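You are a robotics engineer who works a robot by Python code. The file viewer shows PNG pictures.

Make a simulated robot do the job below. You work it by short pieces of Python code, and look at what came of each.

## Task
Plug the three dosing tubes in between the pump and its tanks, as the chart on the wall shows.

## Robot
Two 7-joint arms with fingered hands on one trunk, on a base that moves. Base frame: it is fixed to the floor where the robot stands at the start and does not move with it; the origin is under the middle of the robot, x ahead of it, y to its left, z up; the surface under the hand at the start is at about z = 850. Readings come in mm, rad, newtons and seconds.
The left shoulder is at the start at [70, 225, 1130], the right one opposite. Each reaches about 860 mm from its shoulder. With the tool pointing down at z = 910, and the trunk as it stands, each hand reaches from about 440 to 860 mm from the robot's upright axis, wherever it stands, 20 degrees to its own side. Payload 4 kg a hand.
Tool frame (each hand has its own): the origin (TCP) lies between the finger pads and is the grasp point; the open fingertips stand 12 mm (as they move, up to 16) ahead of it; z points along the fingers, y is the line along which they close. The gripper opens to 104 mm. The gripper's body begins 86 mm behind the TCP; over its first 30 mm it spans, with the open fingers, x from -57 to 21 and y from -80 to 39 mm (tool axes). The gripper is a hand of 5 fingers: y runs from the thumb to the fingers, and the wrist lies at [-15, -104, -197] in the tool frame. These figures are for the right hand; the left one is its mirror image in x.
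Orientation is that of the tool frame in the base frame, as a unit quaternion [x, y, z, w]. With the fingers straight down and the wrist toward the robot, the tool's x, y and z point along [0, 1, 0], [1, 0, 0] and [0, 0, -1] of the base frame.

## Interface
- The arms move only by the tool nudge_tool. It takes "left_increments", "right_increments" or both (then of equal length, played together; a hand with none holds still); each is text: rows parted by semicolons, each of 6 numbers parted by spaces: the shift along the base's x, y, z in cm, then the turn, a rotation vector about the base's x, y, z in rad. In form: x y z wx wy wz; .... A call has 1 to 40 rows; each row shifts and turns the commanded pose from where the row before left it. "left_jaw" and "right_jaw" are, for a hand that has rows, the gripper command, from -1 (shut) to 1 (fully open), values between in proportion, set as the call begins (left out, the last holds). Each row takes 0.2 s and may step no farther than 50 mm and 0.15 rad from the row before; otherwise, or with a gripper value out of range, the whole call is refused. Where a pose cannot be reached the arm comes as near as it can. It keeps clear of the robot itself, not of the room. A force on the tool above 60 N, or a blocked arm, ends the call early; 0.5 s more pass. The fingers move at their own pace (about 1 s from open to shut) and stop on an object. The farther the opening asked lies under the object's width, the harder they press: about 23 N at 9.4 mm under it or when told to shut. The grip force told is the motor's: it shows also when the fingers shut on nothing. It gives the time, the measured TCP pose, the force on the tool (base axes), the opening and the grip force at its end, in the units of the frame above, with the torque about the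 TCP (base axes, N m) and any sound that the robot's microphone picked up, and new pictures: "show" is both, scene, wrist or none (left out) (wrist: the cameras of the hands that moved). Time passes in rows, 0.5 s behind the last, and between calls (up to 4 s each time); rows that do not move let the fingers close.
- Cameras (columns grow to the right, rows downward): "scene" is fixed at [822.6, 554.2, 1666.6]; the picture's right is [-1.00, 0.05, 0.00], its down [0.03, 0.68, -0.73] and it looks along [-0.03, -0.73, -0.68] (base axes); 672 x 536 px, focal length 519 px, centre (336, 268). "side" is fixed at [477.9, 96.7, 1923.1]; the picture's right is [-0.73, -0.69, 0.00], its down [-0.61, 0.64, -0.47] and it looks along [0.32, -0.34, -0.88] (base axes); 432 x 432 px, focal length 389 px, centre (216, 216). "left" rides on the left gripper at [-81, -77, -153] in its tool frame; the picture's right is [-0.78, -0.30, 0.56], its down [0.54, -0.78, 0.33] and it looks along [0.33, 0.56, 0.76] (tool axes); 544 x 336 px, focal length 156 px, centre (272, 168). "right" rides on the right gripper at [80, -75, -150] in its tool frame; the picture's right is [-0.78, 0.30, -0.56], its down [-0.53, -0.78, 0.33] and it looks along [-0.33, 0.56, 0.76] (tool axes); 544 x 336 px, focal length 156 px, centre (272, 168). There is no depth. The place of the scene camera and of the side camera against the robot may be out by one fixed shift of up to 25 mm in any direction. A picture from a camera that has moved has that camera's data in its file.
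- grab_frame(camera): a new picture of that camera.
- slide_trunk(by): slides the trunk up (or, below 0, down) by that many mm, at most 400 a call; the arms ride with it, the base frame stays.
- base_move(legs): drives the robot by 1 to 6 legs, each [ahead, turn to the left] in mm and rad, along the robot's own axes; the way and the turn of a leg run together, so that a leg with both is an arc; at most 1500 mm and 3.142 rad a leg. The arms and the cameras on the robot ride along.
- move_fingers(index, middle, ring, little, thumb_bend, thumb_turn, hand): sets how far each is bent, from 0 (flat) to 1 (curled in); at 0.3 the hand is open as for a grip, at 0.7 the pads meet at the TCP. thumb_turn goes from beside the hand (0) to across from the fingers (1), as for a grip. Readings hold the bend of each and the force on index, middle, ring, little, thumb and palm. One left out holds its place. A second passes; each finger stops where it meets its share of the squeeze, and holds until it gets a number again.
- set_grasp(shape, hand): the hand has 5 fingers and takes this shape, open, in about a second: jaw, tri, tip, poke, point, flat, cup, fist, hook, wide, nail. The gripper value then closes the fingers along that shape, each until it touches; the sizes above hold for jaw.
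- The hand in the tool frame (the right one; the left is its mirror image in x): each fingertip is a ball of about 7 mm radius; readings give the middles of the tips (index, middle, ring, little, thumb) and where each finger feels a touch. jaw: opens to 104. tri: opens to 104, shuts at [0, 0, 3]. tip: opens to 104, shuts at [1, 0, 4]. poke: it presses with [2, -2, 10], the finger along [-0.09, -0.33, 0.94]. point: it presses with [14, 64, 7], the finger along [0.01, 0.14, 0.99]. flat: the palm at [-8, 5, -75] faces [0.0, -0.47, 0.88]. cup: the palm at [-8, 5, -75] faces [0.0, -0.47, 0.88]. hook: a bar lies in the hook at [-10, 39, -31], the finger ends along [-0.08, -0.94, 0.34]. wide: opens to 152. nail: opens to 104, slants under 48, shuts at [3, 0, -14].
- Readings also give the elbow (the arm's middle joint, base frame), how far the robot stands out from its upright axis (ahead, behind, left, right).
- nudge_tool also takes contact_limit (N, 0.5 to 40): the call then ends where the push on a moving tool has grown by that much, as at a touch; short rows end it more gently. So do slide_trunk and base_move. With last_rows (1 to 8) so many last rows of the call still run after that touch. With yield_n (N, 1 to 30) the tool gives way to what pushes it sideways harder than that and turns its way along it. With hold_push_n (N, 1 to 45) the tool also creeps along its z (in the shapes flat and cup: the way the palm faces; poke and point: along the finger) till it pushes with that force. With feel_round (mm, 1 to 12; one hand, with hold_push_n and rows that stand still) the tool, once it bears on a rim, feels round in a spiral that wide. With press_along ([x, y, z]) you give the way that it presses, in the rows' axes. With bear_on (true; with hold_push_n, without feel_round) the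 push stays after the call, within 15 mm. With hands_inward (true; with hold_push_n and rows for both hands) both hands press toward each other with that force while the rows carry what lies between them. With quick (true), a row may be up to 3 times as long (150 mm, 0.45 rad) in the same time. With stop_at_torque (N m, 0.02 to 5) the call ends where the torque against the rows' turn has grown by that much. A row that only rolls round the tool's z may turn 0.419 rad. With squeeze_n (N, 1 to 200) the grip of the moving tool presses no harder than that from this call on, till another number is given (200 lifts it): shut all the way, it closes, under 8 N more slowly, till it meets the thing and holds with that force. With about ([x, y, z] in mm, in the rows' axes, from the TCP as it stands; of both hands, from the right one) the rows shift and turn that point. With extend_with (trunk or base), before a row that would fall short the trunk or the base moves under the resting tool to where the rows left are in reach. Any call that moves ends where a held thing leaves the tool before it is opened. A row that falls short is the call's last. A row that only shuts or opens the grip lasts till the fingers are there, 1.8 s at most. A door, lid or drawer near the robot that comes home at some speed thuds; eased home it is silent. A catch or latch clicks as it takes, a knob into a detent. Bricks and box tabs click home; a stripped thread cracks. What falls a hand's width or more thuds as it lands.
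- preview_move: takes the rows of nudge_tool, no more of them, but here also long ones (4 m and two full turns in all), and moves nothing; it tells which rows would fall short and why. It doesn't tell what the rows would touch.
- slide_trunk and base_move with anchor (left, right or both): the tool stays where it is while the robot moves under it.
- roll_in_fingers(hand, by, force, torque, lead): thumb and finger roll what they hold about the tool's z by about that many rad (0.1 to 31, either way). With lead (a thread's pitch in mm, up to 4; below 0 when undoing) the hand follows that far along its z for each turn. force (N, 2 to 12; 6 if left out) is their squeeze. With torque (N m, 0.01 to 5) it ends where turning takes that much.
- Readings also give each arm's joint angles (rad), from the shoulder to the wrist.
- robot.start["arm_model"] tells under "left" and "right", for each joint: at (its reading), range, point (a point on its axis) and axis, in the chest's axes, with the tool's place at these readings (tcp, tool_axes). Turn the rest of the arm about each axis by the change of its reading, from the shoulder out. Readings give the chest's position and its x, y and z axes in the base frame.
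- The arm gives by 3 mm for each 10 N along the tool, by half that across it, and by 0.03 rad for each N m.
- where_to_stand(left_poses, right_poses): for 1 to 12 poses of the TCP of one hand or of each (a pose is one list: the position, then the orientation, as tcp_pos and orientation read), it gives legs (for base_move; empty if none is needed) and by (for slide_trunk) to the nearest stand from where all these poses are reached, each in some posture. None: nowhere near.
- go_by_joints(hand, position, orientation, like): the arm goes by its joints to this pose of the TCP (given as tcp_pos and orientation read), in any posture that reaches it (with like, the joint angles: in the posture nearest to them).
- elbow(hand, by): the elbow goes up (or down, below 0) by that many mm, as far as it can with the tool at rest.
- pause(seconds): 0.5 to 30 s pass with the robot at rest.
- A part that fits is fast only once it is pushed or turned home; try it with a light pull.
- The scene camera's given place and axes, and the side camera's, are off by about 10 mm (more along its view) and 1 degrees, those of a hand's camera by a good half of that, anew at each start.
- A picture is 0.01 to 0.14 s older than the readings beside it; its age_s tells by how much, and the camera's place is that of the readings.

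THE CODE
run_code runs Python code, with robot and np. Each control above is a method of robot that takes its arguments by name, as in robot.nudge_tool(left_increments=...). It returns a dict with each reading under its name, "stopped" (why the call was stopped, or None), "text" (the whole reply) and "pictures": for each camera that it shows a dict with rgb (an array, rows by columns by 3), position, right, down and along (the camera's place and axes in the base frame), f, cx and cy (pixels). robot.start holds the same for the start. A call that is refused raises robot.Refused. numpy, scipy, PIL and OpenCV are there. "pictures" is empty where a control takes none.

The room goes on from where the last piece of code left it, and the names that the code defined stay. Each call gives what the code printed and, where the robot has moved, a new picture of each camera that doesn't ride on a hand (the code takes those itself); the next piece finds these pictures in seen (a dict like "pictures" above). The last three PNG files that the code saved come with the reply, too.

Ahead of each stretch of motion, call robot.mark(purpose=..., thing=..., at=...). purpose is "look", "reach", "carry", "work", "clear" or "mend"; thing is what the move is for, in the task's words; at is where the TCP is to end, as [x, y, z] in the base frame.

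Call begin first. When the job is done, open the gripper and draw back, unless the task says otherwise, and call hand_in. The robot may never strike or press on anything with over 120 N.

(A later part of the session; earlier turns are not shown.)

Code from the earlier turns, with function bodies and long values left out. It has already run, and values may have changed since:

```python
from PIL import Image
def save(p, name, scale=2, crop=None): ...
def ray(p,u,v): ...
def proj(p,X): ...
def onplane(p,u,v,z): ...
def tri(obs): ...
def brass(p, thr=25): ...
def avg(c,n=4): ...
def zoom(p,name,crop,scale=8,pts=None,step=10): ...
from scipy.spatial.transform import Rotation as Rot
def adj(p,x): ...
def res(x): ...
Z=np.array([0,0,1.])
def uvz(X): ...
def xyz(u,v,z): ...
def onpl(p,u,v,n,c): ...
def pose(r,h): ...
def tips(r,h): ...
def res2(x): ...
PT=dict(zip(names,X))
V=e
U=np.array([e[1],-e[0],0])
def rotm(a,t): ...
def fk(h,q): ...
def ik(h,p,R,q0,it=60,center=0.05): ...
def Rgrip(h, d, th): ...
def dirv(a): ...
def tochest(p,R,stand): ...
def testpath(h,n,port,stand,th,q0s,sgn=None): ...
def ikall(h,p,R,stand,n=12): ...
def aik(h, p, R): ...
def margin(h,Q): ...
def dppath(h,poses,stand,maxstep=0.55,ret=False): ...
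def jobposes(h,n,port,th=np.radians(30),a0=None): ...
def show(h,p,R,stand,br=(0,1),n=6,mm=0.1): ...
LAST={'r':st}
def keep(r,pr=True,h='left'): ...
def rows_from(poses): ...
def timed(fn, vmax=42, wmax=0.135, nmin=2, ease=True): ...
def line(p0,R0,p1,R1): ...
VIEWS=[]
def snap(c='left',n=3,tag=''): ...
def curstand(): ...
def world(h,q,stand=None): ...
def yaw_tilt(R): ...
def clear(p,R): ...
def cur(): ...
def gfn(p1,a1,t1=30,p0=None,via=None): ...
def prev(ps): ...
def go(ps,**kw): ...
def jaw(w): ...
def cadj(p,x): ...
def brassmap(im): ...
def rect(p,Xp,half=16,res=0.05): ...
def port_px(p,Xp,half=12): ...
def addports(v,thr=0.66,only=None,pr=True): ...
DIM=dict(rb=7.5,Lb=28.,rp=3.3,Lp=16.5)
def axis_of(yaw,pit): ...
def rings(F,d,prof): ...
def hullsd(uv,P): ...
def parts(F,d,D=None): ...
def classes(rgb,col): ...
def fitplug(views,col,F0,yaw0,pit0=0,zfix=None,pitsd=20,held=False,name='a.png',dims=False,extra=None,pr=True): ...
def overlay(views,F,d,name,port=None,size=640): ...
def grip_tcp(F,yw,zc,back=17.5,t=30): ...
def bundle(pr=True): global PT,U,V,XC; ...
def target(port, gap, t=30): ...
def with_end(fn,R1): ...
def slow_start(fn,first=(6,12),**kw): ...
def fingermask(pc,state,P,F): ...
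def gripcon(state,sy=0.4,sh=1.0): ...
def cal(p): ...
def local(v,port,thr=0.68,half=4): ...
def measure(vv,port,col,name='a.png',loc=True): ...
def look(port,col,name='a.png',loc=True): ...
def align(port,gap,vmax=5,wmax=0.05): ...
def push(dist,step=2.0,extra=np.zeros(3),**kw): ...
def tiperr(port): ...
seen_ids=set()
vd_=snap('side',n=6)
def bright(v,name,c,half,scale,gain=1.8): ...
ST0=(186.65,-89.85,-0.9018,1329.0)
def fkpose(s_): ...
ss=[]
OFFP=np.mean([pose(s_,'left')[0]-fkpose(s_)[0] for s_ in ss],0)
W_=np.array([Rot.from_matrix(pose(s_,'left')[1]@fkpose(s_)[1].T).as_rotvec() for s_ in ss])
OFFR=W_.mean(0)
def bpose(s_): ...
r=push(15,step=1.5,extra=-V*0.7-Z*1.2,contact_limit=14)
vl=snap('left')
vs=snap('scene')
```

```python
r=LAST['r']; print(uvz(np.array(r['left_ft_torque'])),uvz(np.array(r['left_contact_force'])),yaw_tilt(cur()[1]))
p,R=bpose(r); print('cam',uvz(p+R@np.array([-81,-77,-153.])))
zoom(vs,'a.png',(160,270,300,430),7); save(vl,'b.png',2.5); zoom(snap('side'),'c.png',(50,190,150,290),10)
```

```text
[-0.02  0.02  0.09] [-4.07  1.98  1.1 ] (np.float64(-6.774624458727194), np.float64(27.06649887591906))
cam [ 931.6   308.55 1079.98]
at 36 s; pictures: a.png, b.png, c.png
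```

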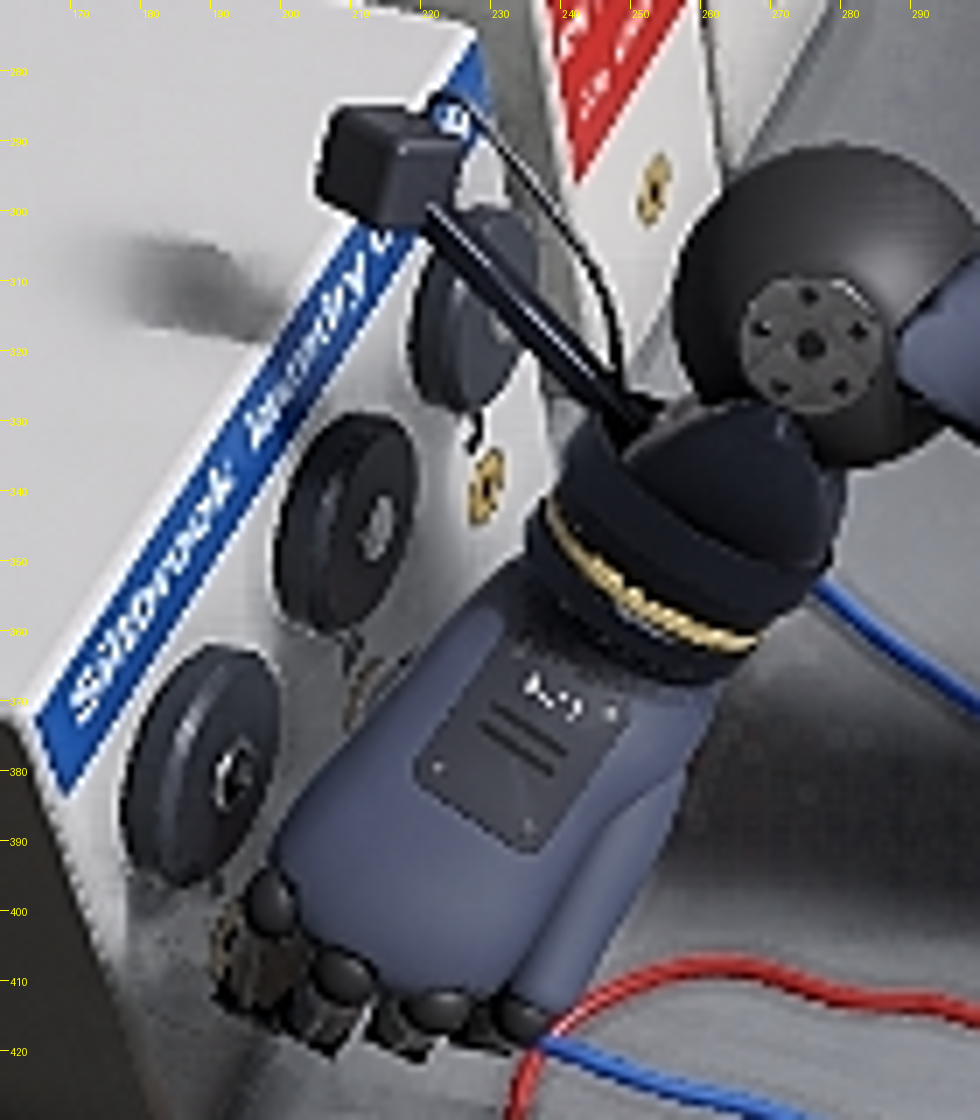

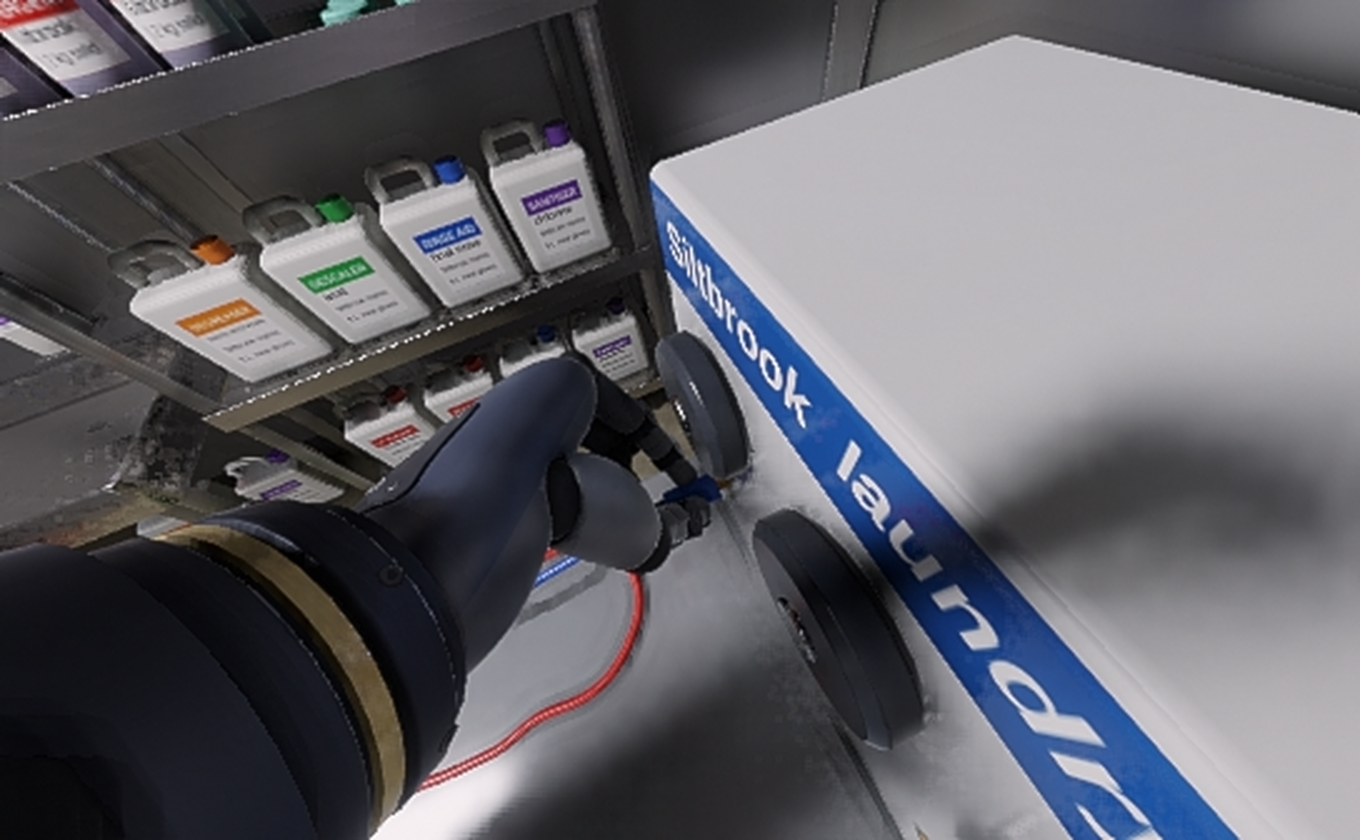

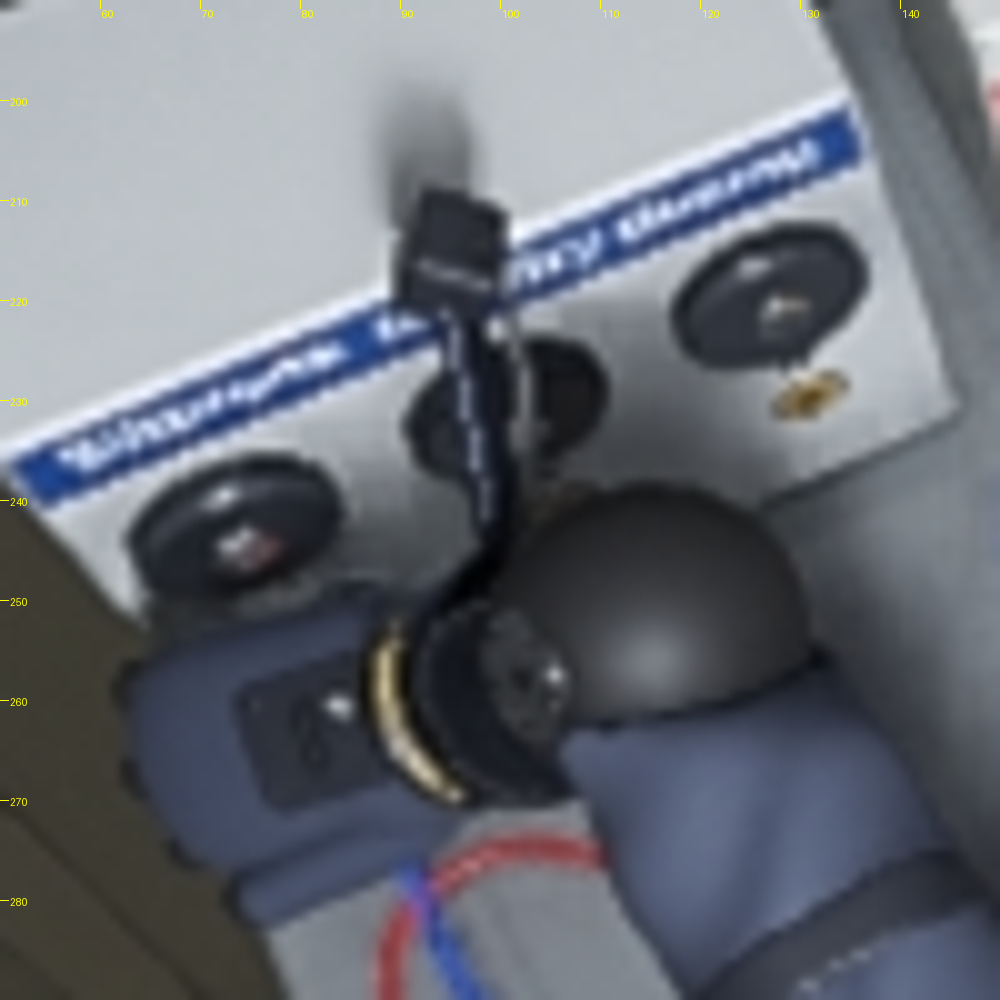

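```python
def press(n,rows=6,**kw):
    r=keep(robot.nudge_tool(left_increments='; '.join(['0 0 0 0 0 0']*rows),hold_push_n=n,press_along=list(map(float,U)),**kw))
    print('   ',uvz(bpose(r)[0]),'tq',uvz(np.array(r['left_ft_torque'])),r['left_fingertips'][0],r['left_fingertips'][4],r['left_finger forces'],r.get('left_touch')); print('   ',r['text'].split('chest axes')[1].split('\n')[1:])
    return r
def peek(port):
    vl=snap('left'); vs=snap('scene')
    for v,nm,h_,sc in [(vl,'a.png',25,16),(vs,'b.png',16,24)]:
        c=proj(cal(v),PT[port]-U*12); bright(v,nm,c,h_,sc,1.5)
    return vl,vs
r=press(20); vl,vs=peek('p1')
```

```text
t 38.1 stop None | uvz [942.5 385.2 908.1] F(uvz) [-16.7  -0.4   5.2] w 8.9 g 18.3 q [ 0.12  0.53  0.62  1.27 -0.23 -1.16  1.58] elb [ 524.  250. 1056.]
    [944.12 385.43 907.16] tq [0.   0.02 0.06] [-0.7, 7.8, 3.2] [1.9, -11.9, 1.4] [15.6, 0.1, 0.0, 0.0, 17.2, 0.0] [[-0.1, 5.5, 5.0], None, None, None, [3.1, -7.4, 3.5]]
    []
at 38 s; pictures: scene, side, a.png, b.png
```

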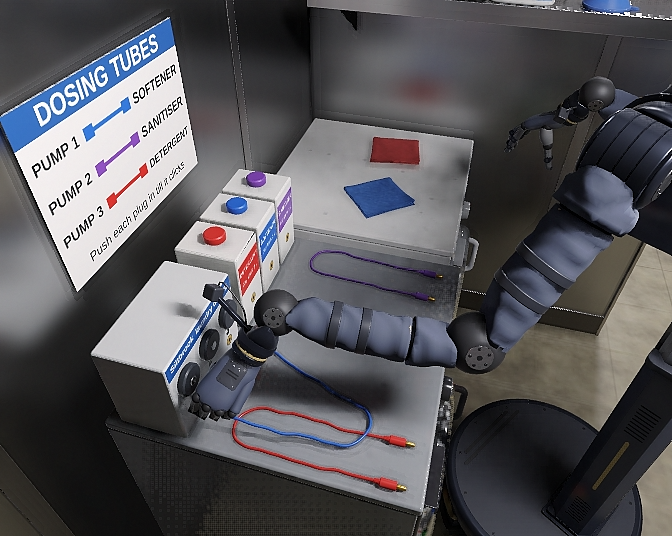

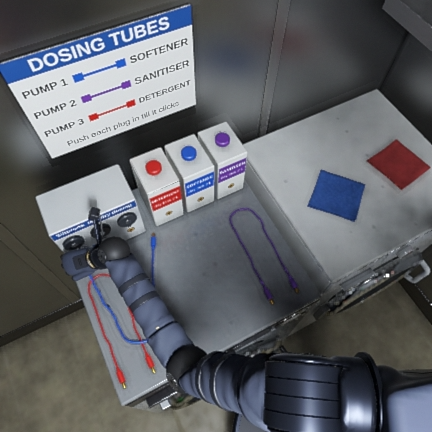

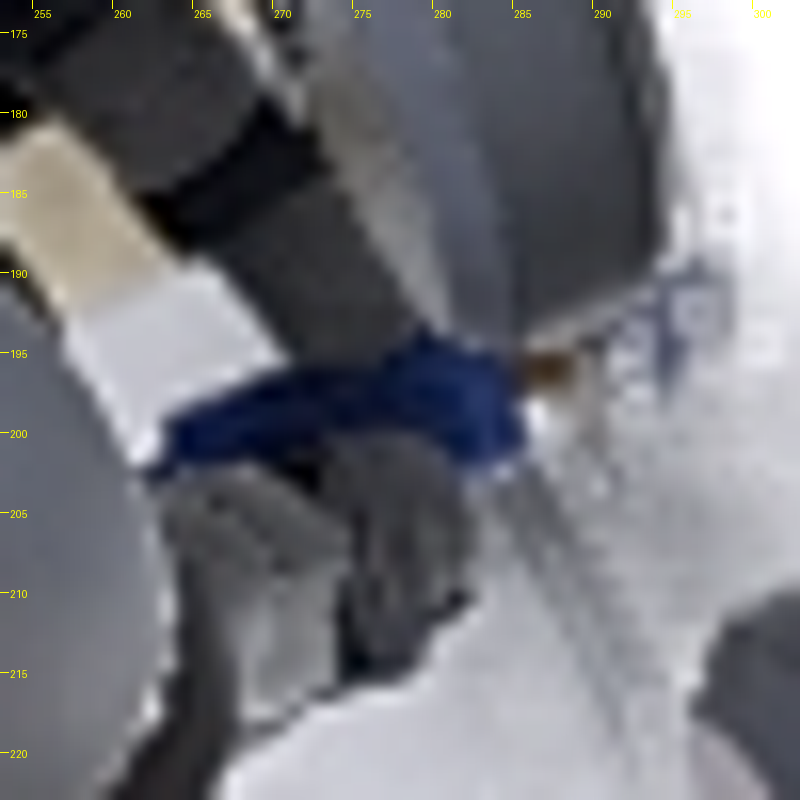

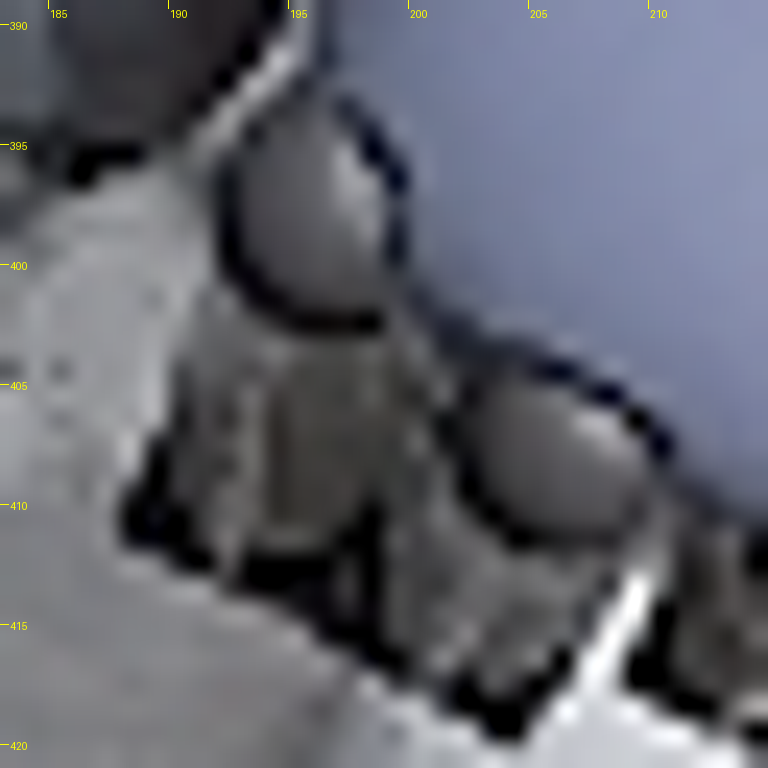

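```python
print('\n'.join(l for l in r['text'].split('\n') if not l.startswith('right')))
MT=np.mean([pose(v['state'],'left')[1].T@(v['position']-pose(v['state'],'left')[0]) for v in VIEWS if v['cam']=='left'],0)
MR=Rot.from_matrix(np.array([pose(v['state'],'left')[1].T@np.column_stack([v['right'],v['down'],v['along']]) for v in VIEWS if v['cam']=='left'])).mean().as_matrix(); print(MT,MR.T)
def refine(v):
    if v['cam']=='left' and v['state']['time']>11.5 and 'raw' not in v:
        v['raw']={k:v[k] for k in('position','right','down','along')}
        p,R=bpose(v['state']); B=np.column_stack([v['right'],v['down'],v['along']])
        v['position']=0.8*(p+R@MT)+0.2*v['position']; Bn=R@MR; w=Rot.from_matrix(B@Bn.T).as_rotvec(); Bn=Rot.from_rotvec(0.25*w).as_matrix()@Bn
        v['right'],v['down'],v['along']=Bn.T
    return v
for v in VIEWS: refine(v)
_snap0=snap
def snap(c='left',n=3,tag=''): return refine(_snap0(c,n,tag))
def cur(): return bpose(LAST['r'])
s=bundle()
vl=snap('left',n=6)
for g in (0,4): overlay([vl],PT['p1']-U*g,U,'g%d.png'%g,port='p1',size=800)
Image.fromarray(np.clip(np.hstack([np.array(Image.open('g%d.png'%g)) for g in (0,4)])*1.6,0,255).astype(np.uint8)).save('a.png')
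import os; os.remove('g0.png'); os.remove('g4.png')
print(uvz(cur()[0]+np.array(r['left_fingertips'])[[0,4]]@cur()[1].T))
```

```text
time: 38.1
left_tcp_pos: [1016.6, 56.8, 908.1]
left_orientation: [0.218, 0.947, -0.051, 0.229]
left_contact_force: [-15.9, 5.1, 5.2]
left_mean force: [-12.71, 4.73, 3.76]
left_ft_torque: [0.01, 0.02, 0.06]
left_grip_width: 8.9
left_grasp_force: 18.3
left_shape: tip
left_bend: [0.7, 1.0, 1.0, 1.0, 0.66, 1.0]
left_finger forces: [15.6, 0.1, 0.0, 0.0, 17.2, 0.0]
left_fingertips: [[-0.7, 7.8, 3.2], [8.5, -3.7, -58.2], [24.3, -4.4, -65.1], [36.9, -5.2, -70.3], [1.9, -11.9, 1.4]]
left_touch: [[-0.1, 5.5, 5.0], -, -, -, [3.1, -7.4, 3.5]]
left_joint angles: [0.12, 0.532, 0.623, 1.272, -0.23, -1.155, 1.581]
left_elbow: [577.3, 65.8, 1055.6]
left joints allow a turn about the tool's z of: [2.618, -1.396]
trunk travel left (down, up): [-825.0, 115.0]
robot x, y, heading: [185.9, -89.0, -0.904]
stands out: [501.0, 270.0, 774.0, 520.0]
chest position: [183.2, -89.4, 1330.4]
chest axes: [[0.6206, -0.7841, 0.0025], [0.7841, 0.6207, 0.0024], [-0.0035, 0.0005, 1.0]]
[ -81.27  -76.14 -154.02] [[-0.78 -0.3   0.56]
 [ 0.53 -0.78  0.33]
 [ 0.33  0.56  0.76]]
ang -19.06913958108515 rms 0.35183025603618046
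p1 [958.88 384.05 899.78]
p2 [958.83 309.25 899.78]
p3 [958.88 234.35 899.8 ]
tD [958.85 114.41 899.79]
tS [958.9    9.63 899.8 ]
tZ [958.88 -95.2  899.79]
b1 [808.69 266.43 858.48]
left [-2.7163, -0.9082, -9.7009, -0.0008, -0.0007, -0.0121] sd [0.8969, 0.8238, 1.0062, 0.0021, 0.0021, 0.003] sd p1 [0.92 0.96 0.67]
   start [ 0.  -0.3 -0. ] [ 1.   0.4 -0.3]
   up [-0.1  0.1  0. ] [-0.6 -0.7 -0.2]
   W1 [-0.   0.2 -0. ] [-0.2  0.1  0.4]
   W2 [-0.  -0.  -0.3] [-0.1  0.2 -0.4]
   b1 down [0.1 0.1 0.2] [ 0.  -0.1  0.3]
[[946.87 393.53 904.64]
 [941.4  374.35 905.02]]
at 38 s; pictures: a.png
```

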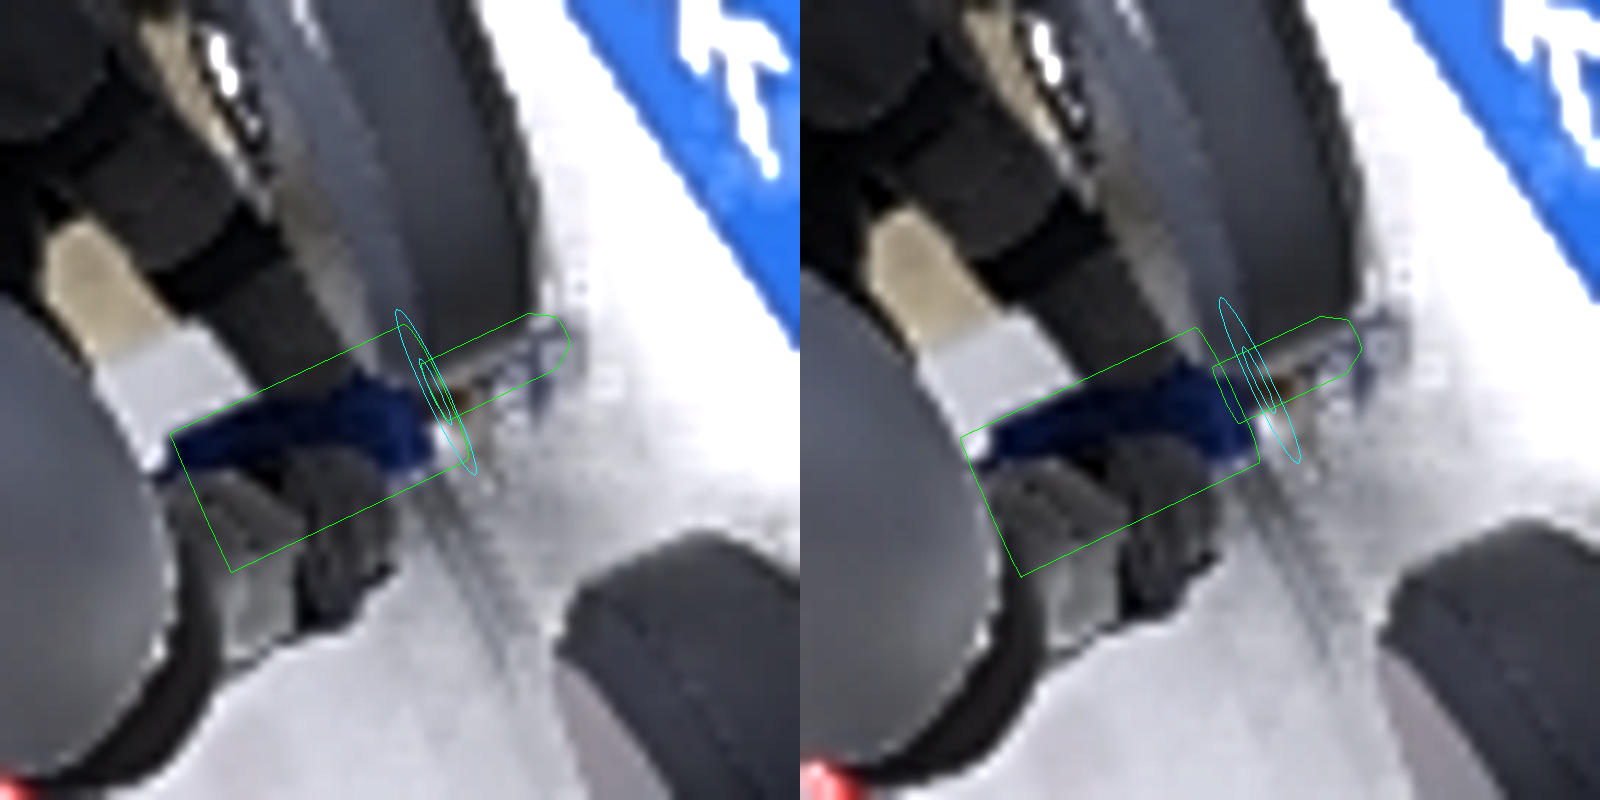

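```python
def fkpose(s_):
    c=np.array(s_['chest position']); A=Rot.from_matrix(np.array(s_['chest axes']).T).as_matrix()
    p,R,_,_=fk('left',s_['left_joint angles']); return c+A@p,A@R
OFFP=np.mean([pose(s_,'left')[0]-fkpose(s_)[0] for s_ in ss],0); W_=np.array([Rot.from_matrix(pose(s_,'left')[1]@fkpose(s_)[1].T).as_rotvec() for s_ in ss]); OFFR=W_.mean(0)
print(OFFP,OFFR*1000,uvz(cur()[0]))
robot.mark(purpose='work',thing='blue dosing tube, pinch the plug on its axis and press it home in pump port 1',at=list(map(float,PT['p1']-U*19)))
r=push(-4.5,step=2.3); print(uvz(cur()[0]))
r=keep(robot.nudge_tool(left_increments='0 0 0 0 0 0',left_jaw=jaw(26))); print(uvz(cur()[0]),r['left_fingertips'])
vv=[snap('left',n=5),snap('scene',n=5)]
overlay(vv,PT['p1']-U*4,U,'a.png',port='p1',size=800)
Image.fromarray(np.clip(np.array(Image.open('a.png'))*1.6,0,255).astype(np.uint8)).save('a.png')
```

```text
[-0.42  0.02  0.67] [-0.02  0.76 -0.44] [942.17 385.79 909.4 ]
t 39.0 stop None | uvz [941.6 385.5 907.4] F(uvz) [-6.3  1.   4.9] w 8.8 g 5.1 q [ 0.12  0.53  0.63  1.28 -0.24 -1.16  1.58] elb [ 521.  249. 1054.]
    [-1.4, 8.0, 3.2] [1.9, -11.9, 1.4] [10.2, 0.0, 0.0, 0.1, 7.7, 0.0] [[-1.0, 4.9, 6.0], None, None, None, [3.4, -6.3, 3.8]] []
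[942.38 385.68 909.14]
t 41.5 stop None | uvz [942.  385.8 911.5] F(uvz) [-0.4  0.4 -0.9] w 23.1 g 0.0 q [ 0.11  0.53  0.63  1.3  -0.24 -1.17  1.58] elb [ 519.  250. 1055.]
[942.19 386.13 910.46] [[0.0, 20.0, 4.6], [8.8, -3.9, -47.5], [24.9, -6.7, -55.3], [36.2, -8.3, -62.8], [0.3, -20.9, 3.2]]
at 42 s; pictures: scene, side, a.png
```

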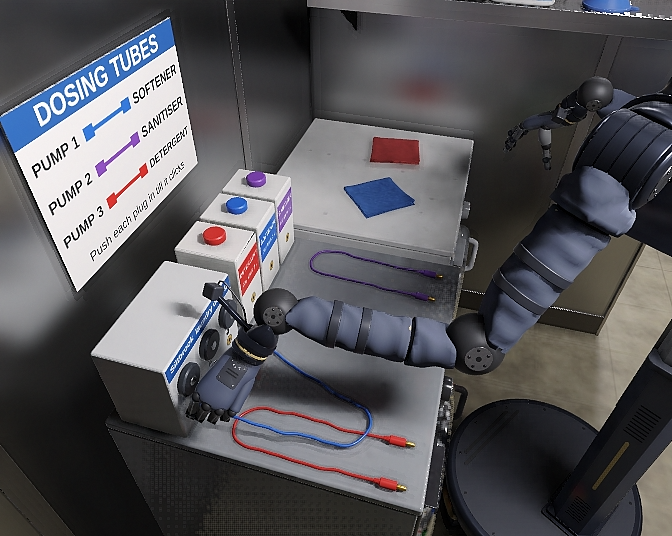

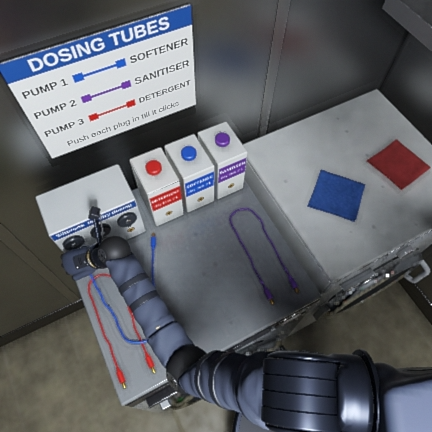

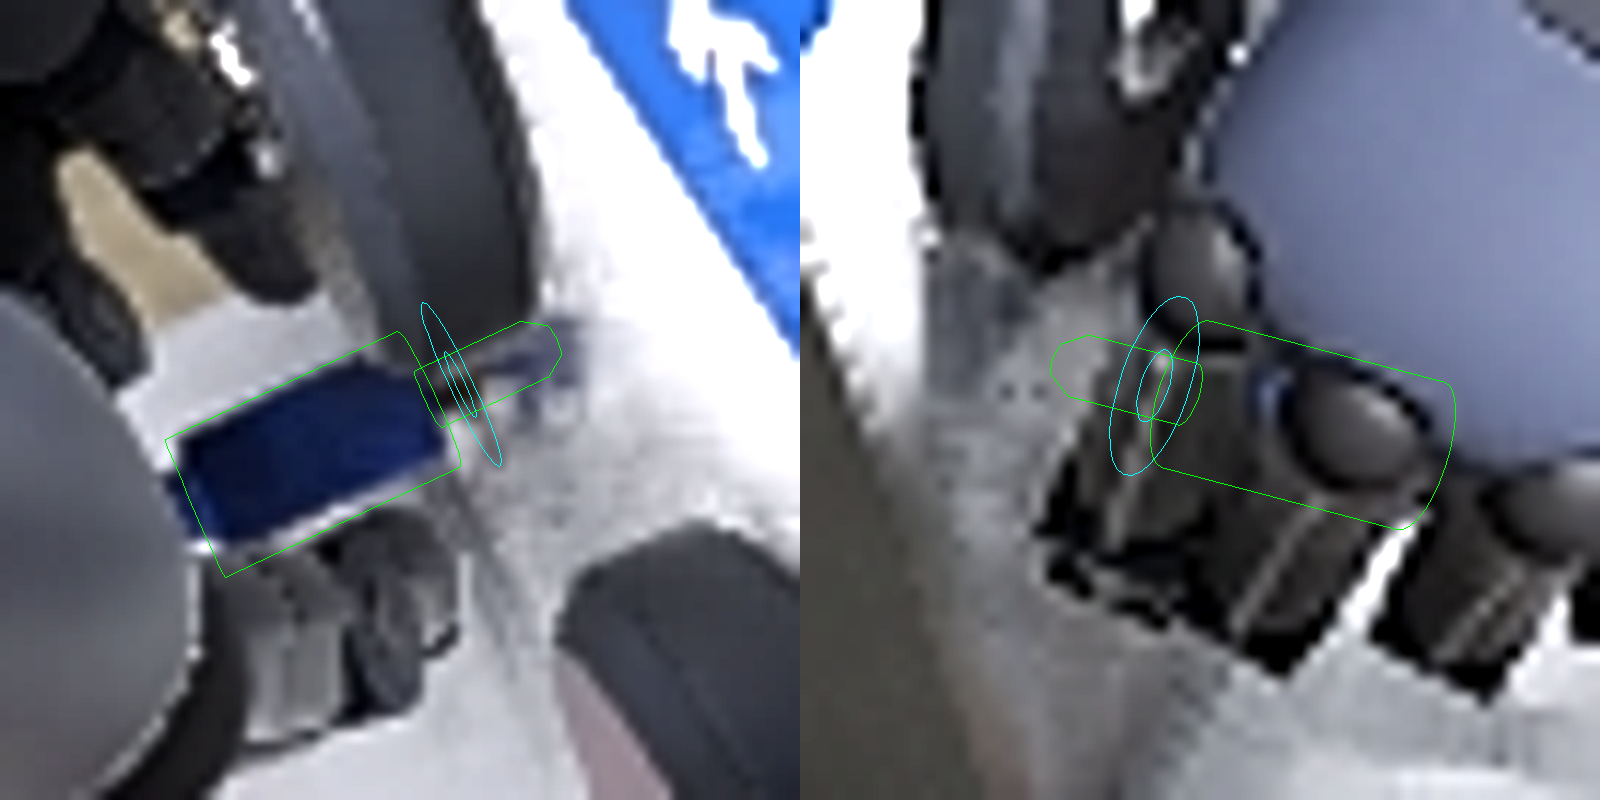

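```python
DIM.update(rb=7.5,Lb=28.2)
p1=xyz(935,384.4,901.6)
ps=timed(gfn(p1,-2,30),vmax=5,wmax=0.04,ease=False); print(len(ps))
r=go(ps); print(uvz(cur()[0]))
vl=snap('left',n=4); overlay([vl],PT['p1']-U*4,U,'a.png',port='p1',size=800)
r=keep(robot.nudge_tool(left_increments='0 0 0 0 0 0',left_jaw=-1)); print(uvz(cur()[0]),r['left_fingertips'],r['left_finger forces'],r.get('left_touch'))
vl=snap('left',n=4); overlay([vl],PT['p1']-U*4,U,'b.png',port='p1',size=800)
Image.fromarray(np.clip(np.hstack([np.array(Image.open(g)) for g in ('a.png','b.png')])*1.6,0,255).astype(np.uint8)).save('a.png'); os.remove('b.png')
```

```text
4
t 42.4 stop None | uvz [937.7 384.  896.9] F(uvz) [ 0.2 -0.   1.2] w 23.3 g 0.1 q [ 0.11  0.48  0.64  1.3  -0.31 -1.13  1.68] elb [ 513.  240. 1044.]
[937.34 383.41 896.9 ]
t 44.6 stop None | uvz [937.7 383.9 897.2] F(uvz) [-1.9  1.  -2.3] w 3.1 g 23.0 q [ 0.11  0.48  0.64  1.29 -0.31 -1.14  1.69] elb [ 513.  240. 1044.]
[936.85 383.71 896.59] [[-1.5, 8.4, 3.9], [8.5, -2.6, -58.3], [25.0, -6.4, -64.3], [35.8, -6.1, -70.0], [0.3, -9.9, 2.2]] [22.7, 0.1, 0.1, 0.0, 20.5, 0.0] [[-1.8, 7.5, 0.2], None, None, None, [-1.3, -6.4, -2.0]]
at 45 s; pictures: scene, side, a.png
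```

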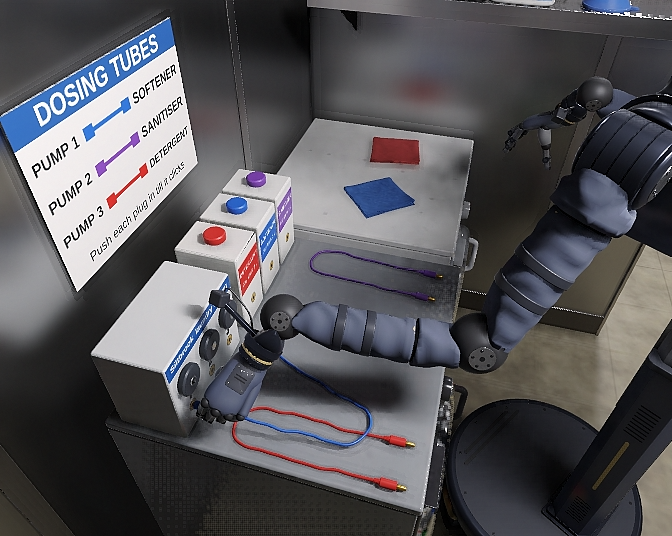

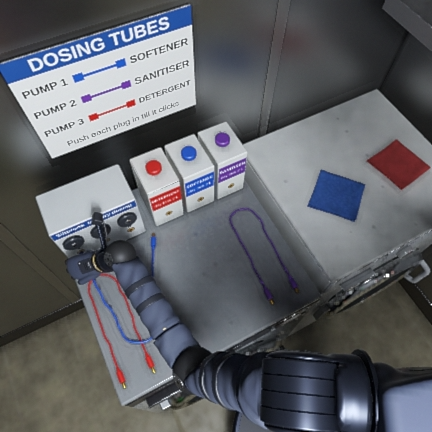

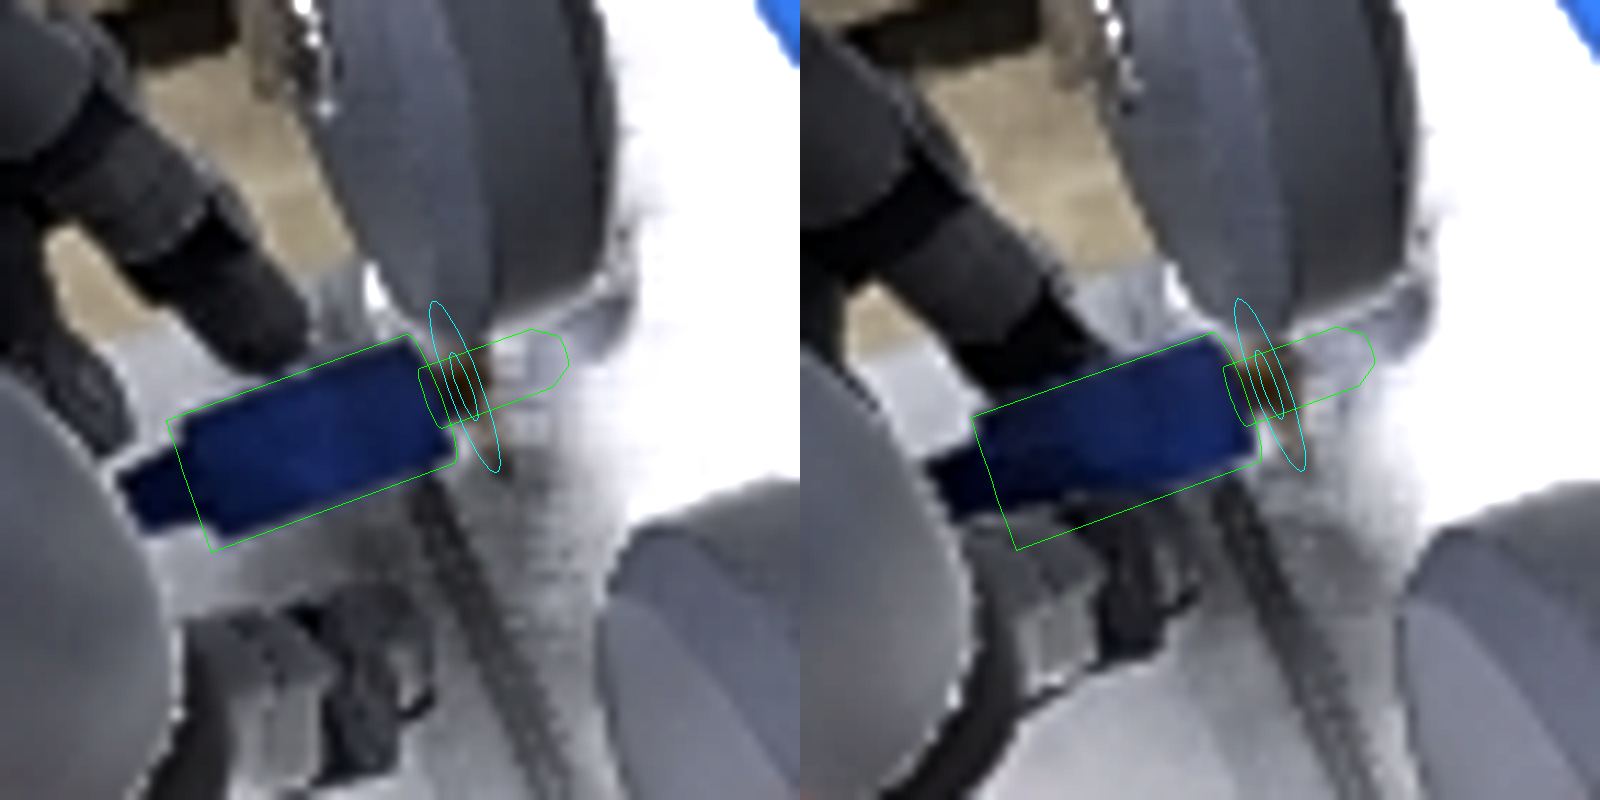

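```python
def press(n,rows=8,shift=np.zeros(3),**kw):
    d=shift/rows/10
    r=keep(robot.nudge_tool(left_increments='; '.join(['%.4f %.4f %.4f 0 0 0'%tuple(d)]*rows),hold_push_n=n,press_along=list(map(float,U)),**kw))
    print('   ',uvz(bpose(r)[0]),'tq',uvz(np.array(r['left_ft_torque'])),r['left_fingertips'][0],r['left_fingertips'][4],r['left_finger forces'],r.get('left_touch'),r.get('left_mean force')); extra_lines(r)
    return r
def extra_lines(r):
    known=('time','left_','right_','trunk travel','robot x','stands out','chest','left joints allow','right joints allow')
    print('   >>',[l for l in r['text'].split('\n') if l and not l.startswith(known)])
def check(port,gap=0,name='a.png',scene=False):
    vv=[snap('left',n=4)]+([snap('scene',n=4)] if scene else []); overlay(vv,PT[port]-U*gap,U,name,port=port,size=800)
    Image.fromarray(np.clip(np.array(Image.open(name))*1.5,0,255).astype(np.uint8)).save(name); return vv
r=press(22,rows=9); vv=check('p1')
```

```text
t 46.6 stop None | uvz [945.5 384.5 894.7] F(uvz) [-19.4   0.1  -1. ] w 3.1 g 22.9 q [ 0.16  0.49  0.63  1.23 -0.33 -1.13  1.7 ] elb [ 527.  235. 1051.]
    [945.44 384.39 896.47] tq [ 0.02 -0.05  0.17] [-1.5, 8.4, 3.9] [2.0, -8.1, 2.2] [23.1, 0.1, 0.1, 0.0, 20.1, 0.0] [[-2.4, 6.7, 0.2], None, None, None, [1.3, -6.2, -3.0]] [-12.56, 5.86, -1.66]
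   >> ['heard: snap']
at 47 s; pictures: scene, side, a.png
```

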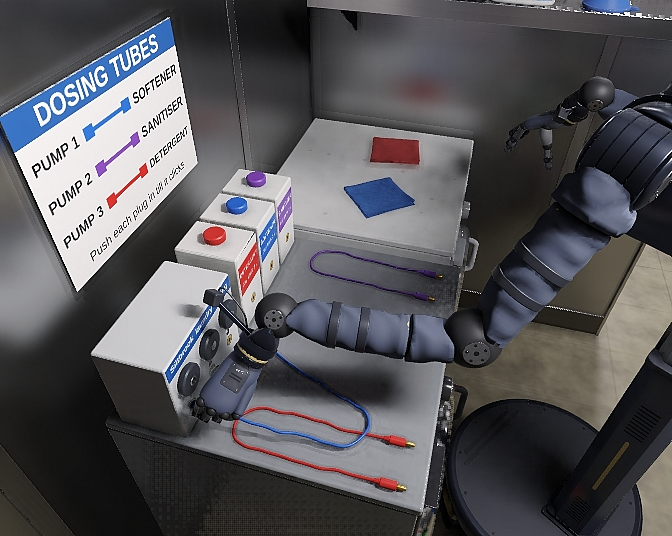

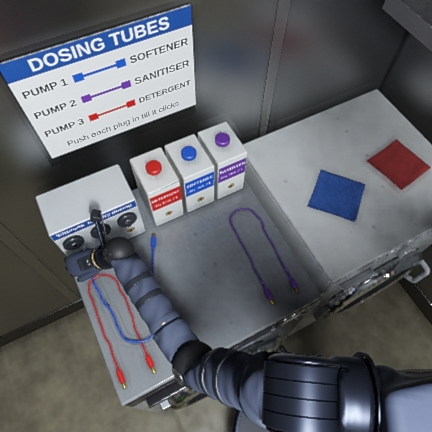

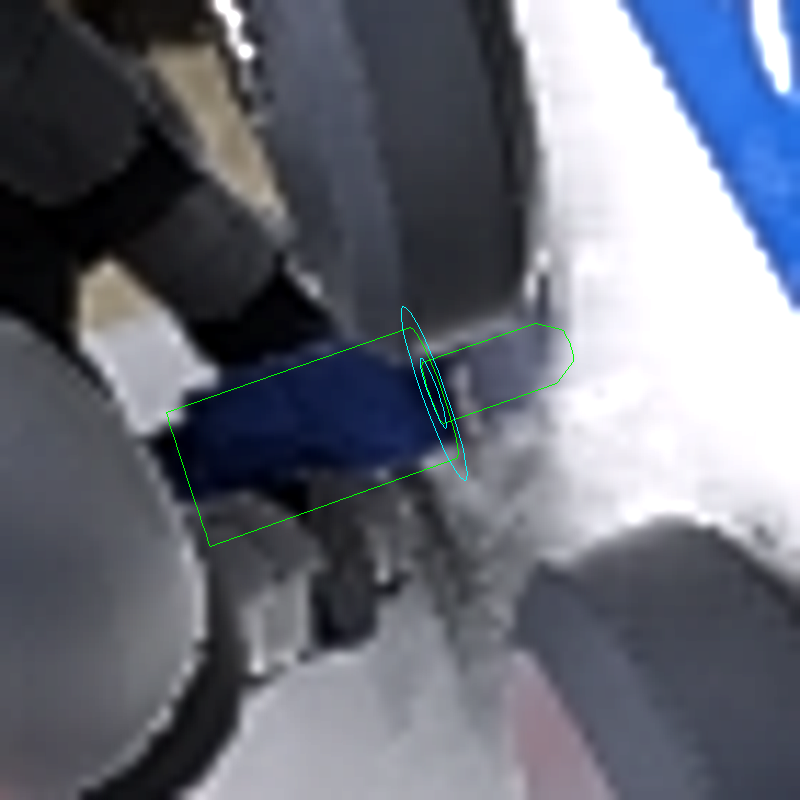

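```python
def pull(n=4,rows=7):
    u0=uvz(cur()[0])[0]
    r=keep(robot.nudge_tool(left_increments='; '.join(['0 0 0 0 0 0']*rows),hold_push_n=n,press_along=list(map(float,-U))))
    print('   pull: moved',round(uvz(cur()[0])[0]-u0,1),uvz(cur()[0]),'mean',uvz(np.array(r.get('left_mean force',[0,0,0])))); extra_lines(r); return r
robot.mark(purpose='work',thing='blue dosing tube, light pull on the plug in pump port 1',at=list(map(float,cur()[0])))
r=pull(); vv=check('p1')
```

```text
t 48.2 stop None | uvz [942.8 382.8 894.6] F(uvz) [ 4.5  2.5 -3. ] w 3.2 g 23.5 q [ 0.13  0.48  0.64  1.28 -0.32 -1.13  1.69] elb [ 516.  239. 1047.]
   pull: moved -4.6 [940.88 381.72 895.84] mean [ 0.47  2.69 -2.88]
   >> []
at 48 s; pictures: scene, side, a.png
```

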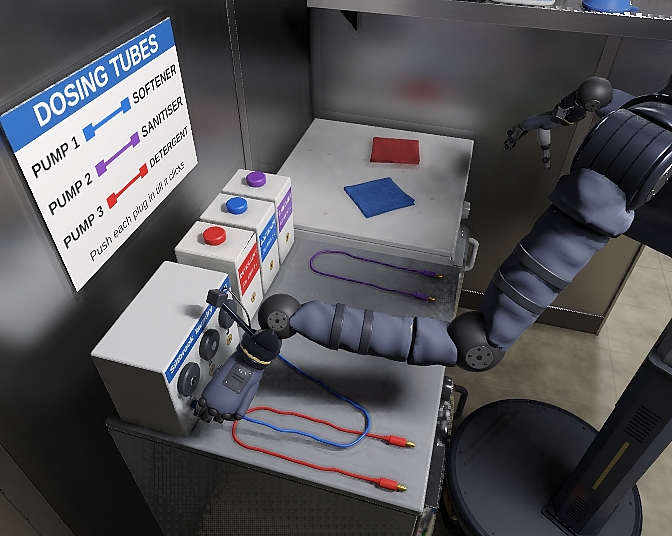

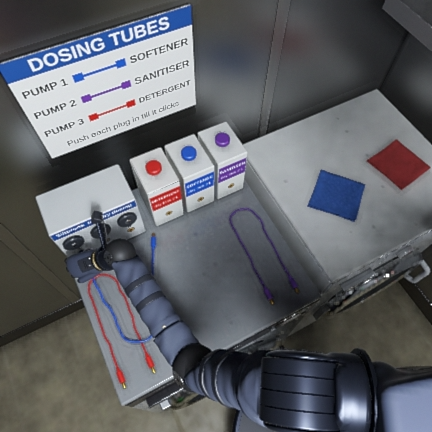

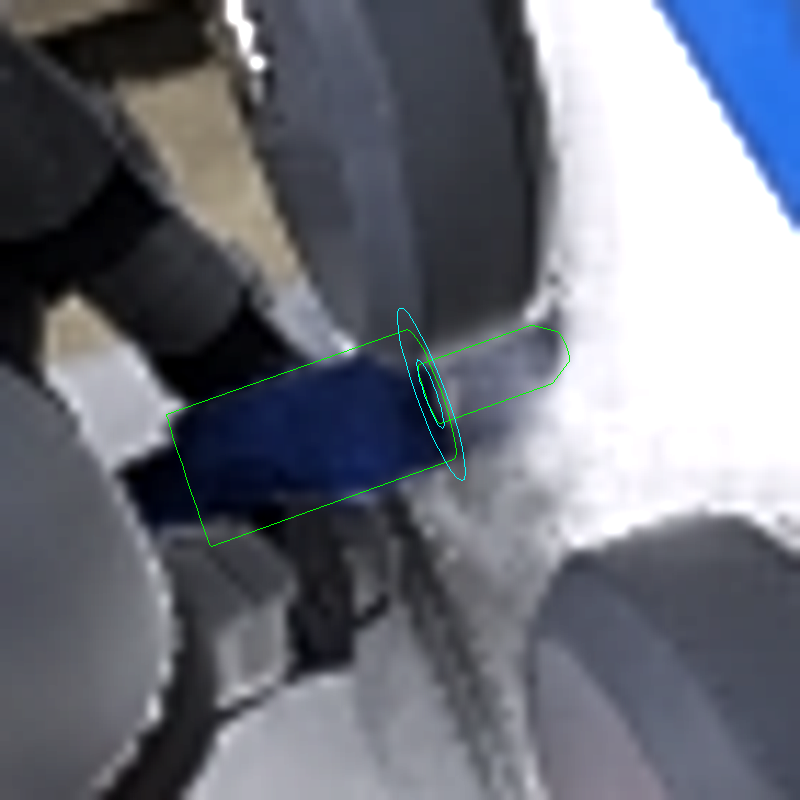

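```python
vd_=snap('side',n=5); vl=vv[0]; vs=snap('scene')
zoom(vd_,'a.png',(120,210,190,290),12); save(vl,'b.png',2.5)
print(uvz(onplane(cal(vd_),153,236.5,857)),uvz(onplane(cal(vd_),154,248,857)))
```

```text
[930.85 183.9  857.  ] [895.22 195.91 857.  ]
at 48 s; pictures: a.png, b.png
```

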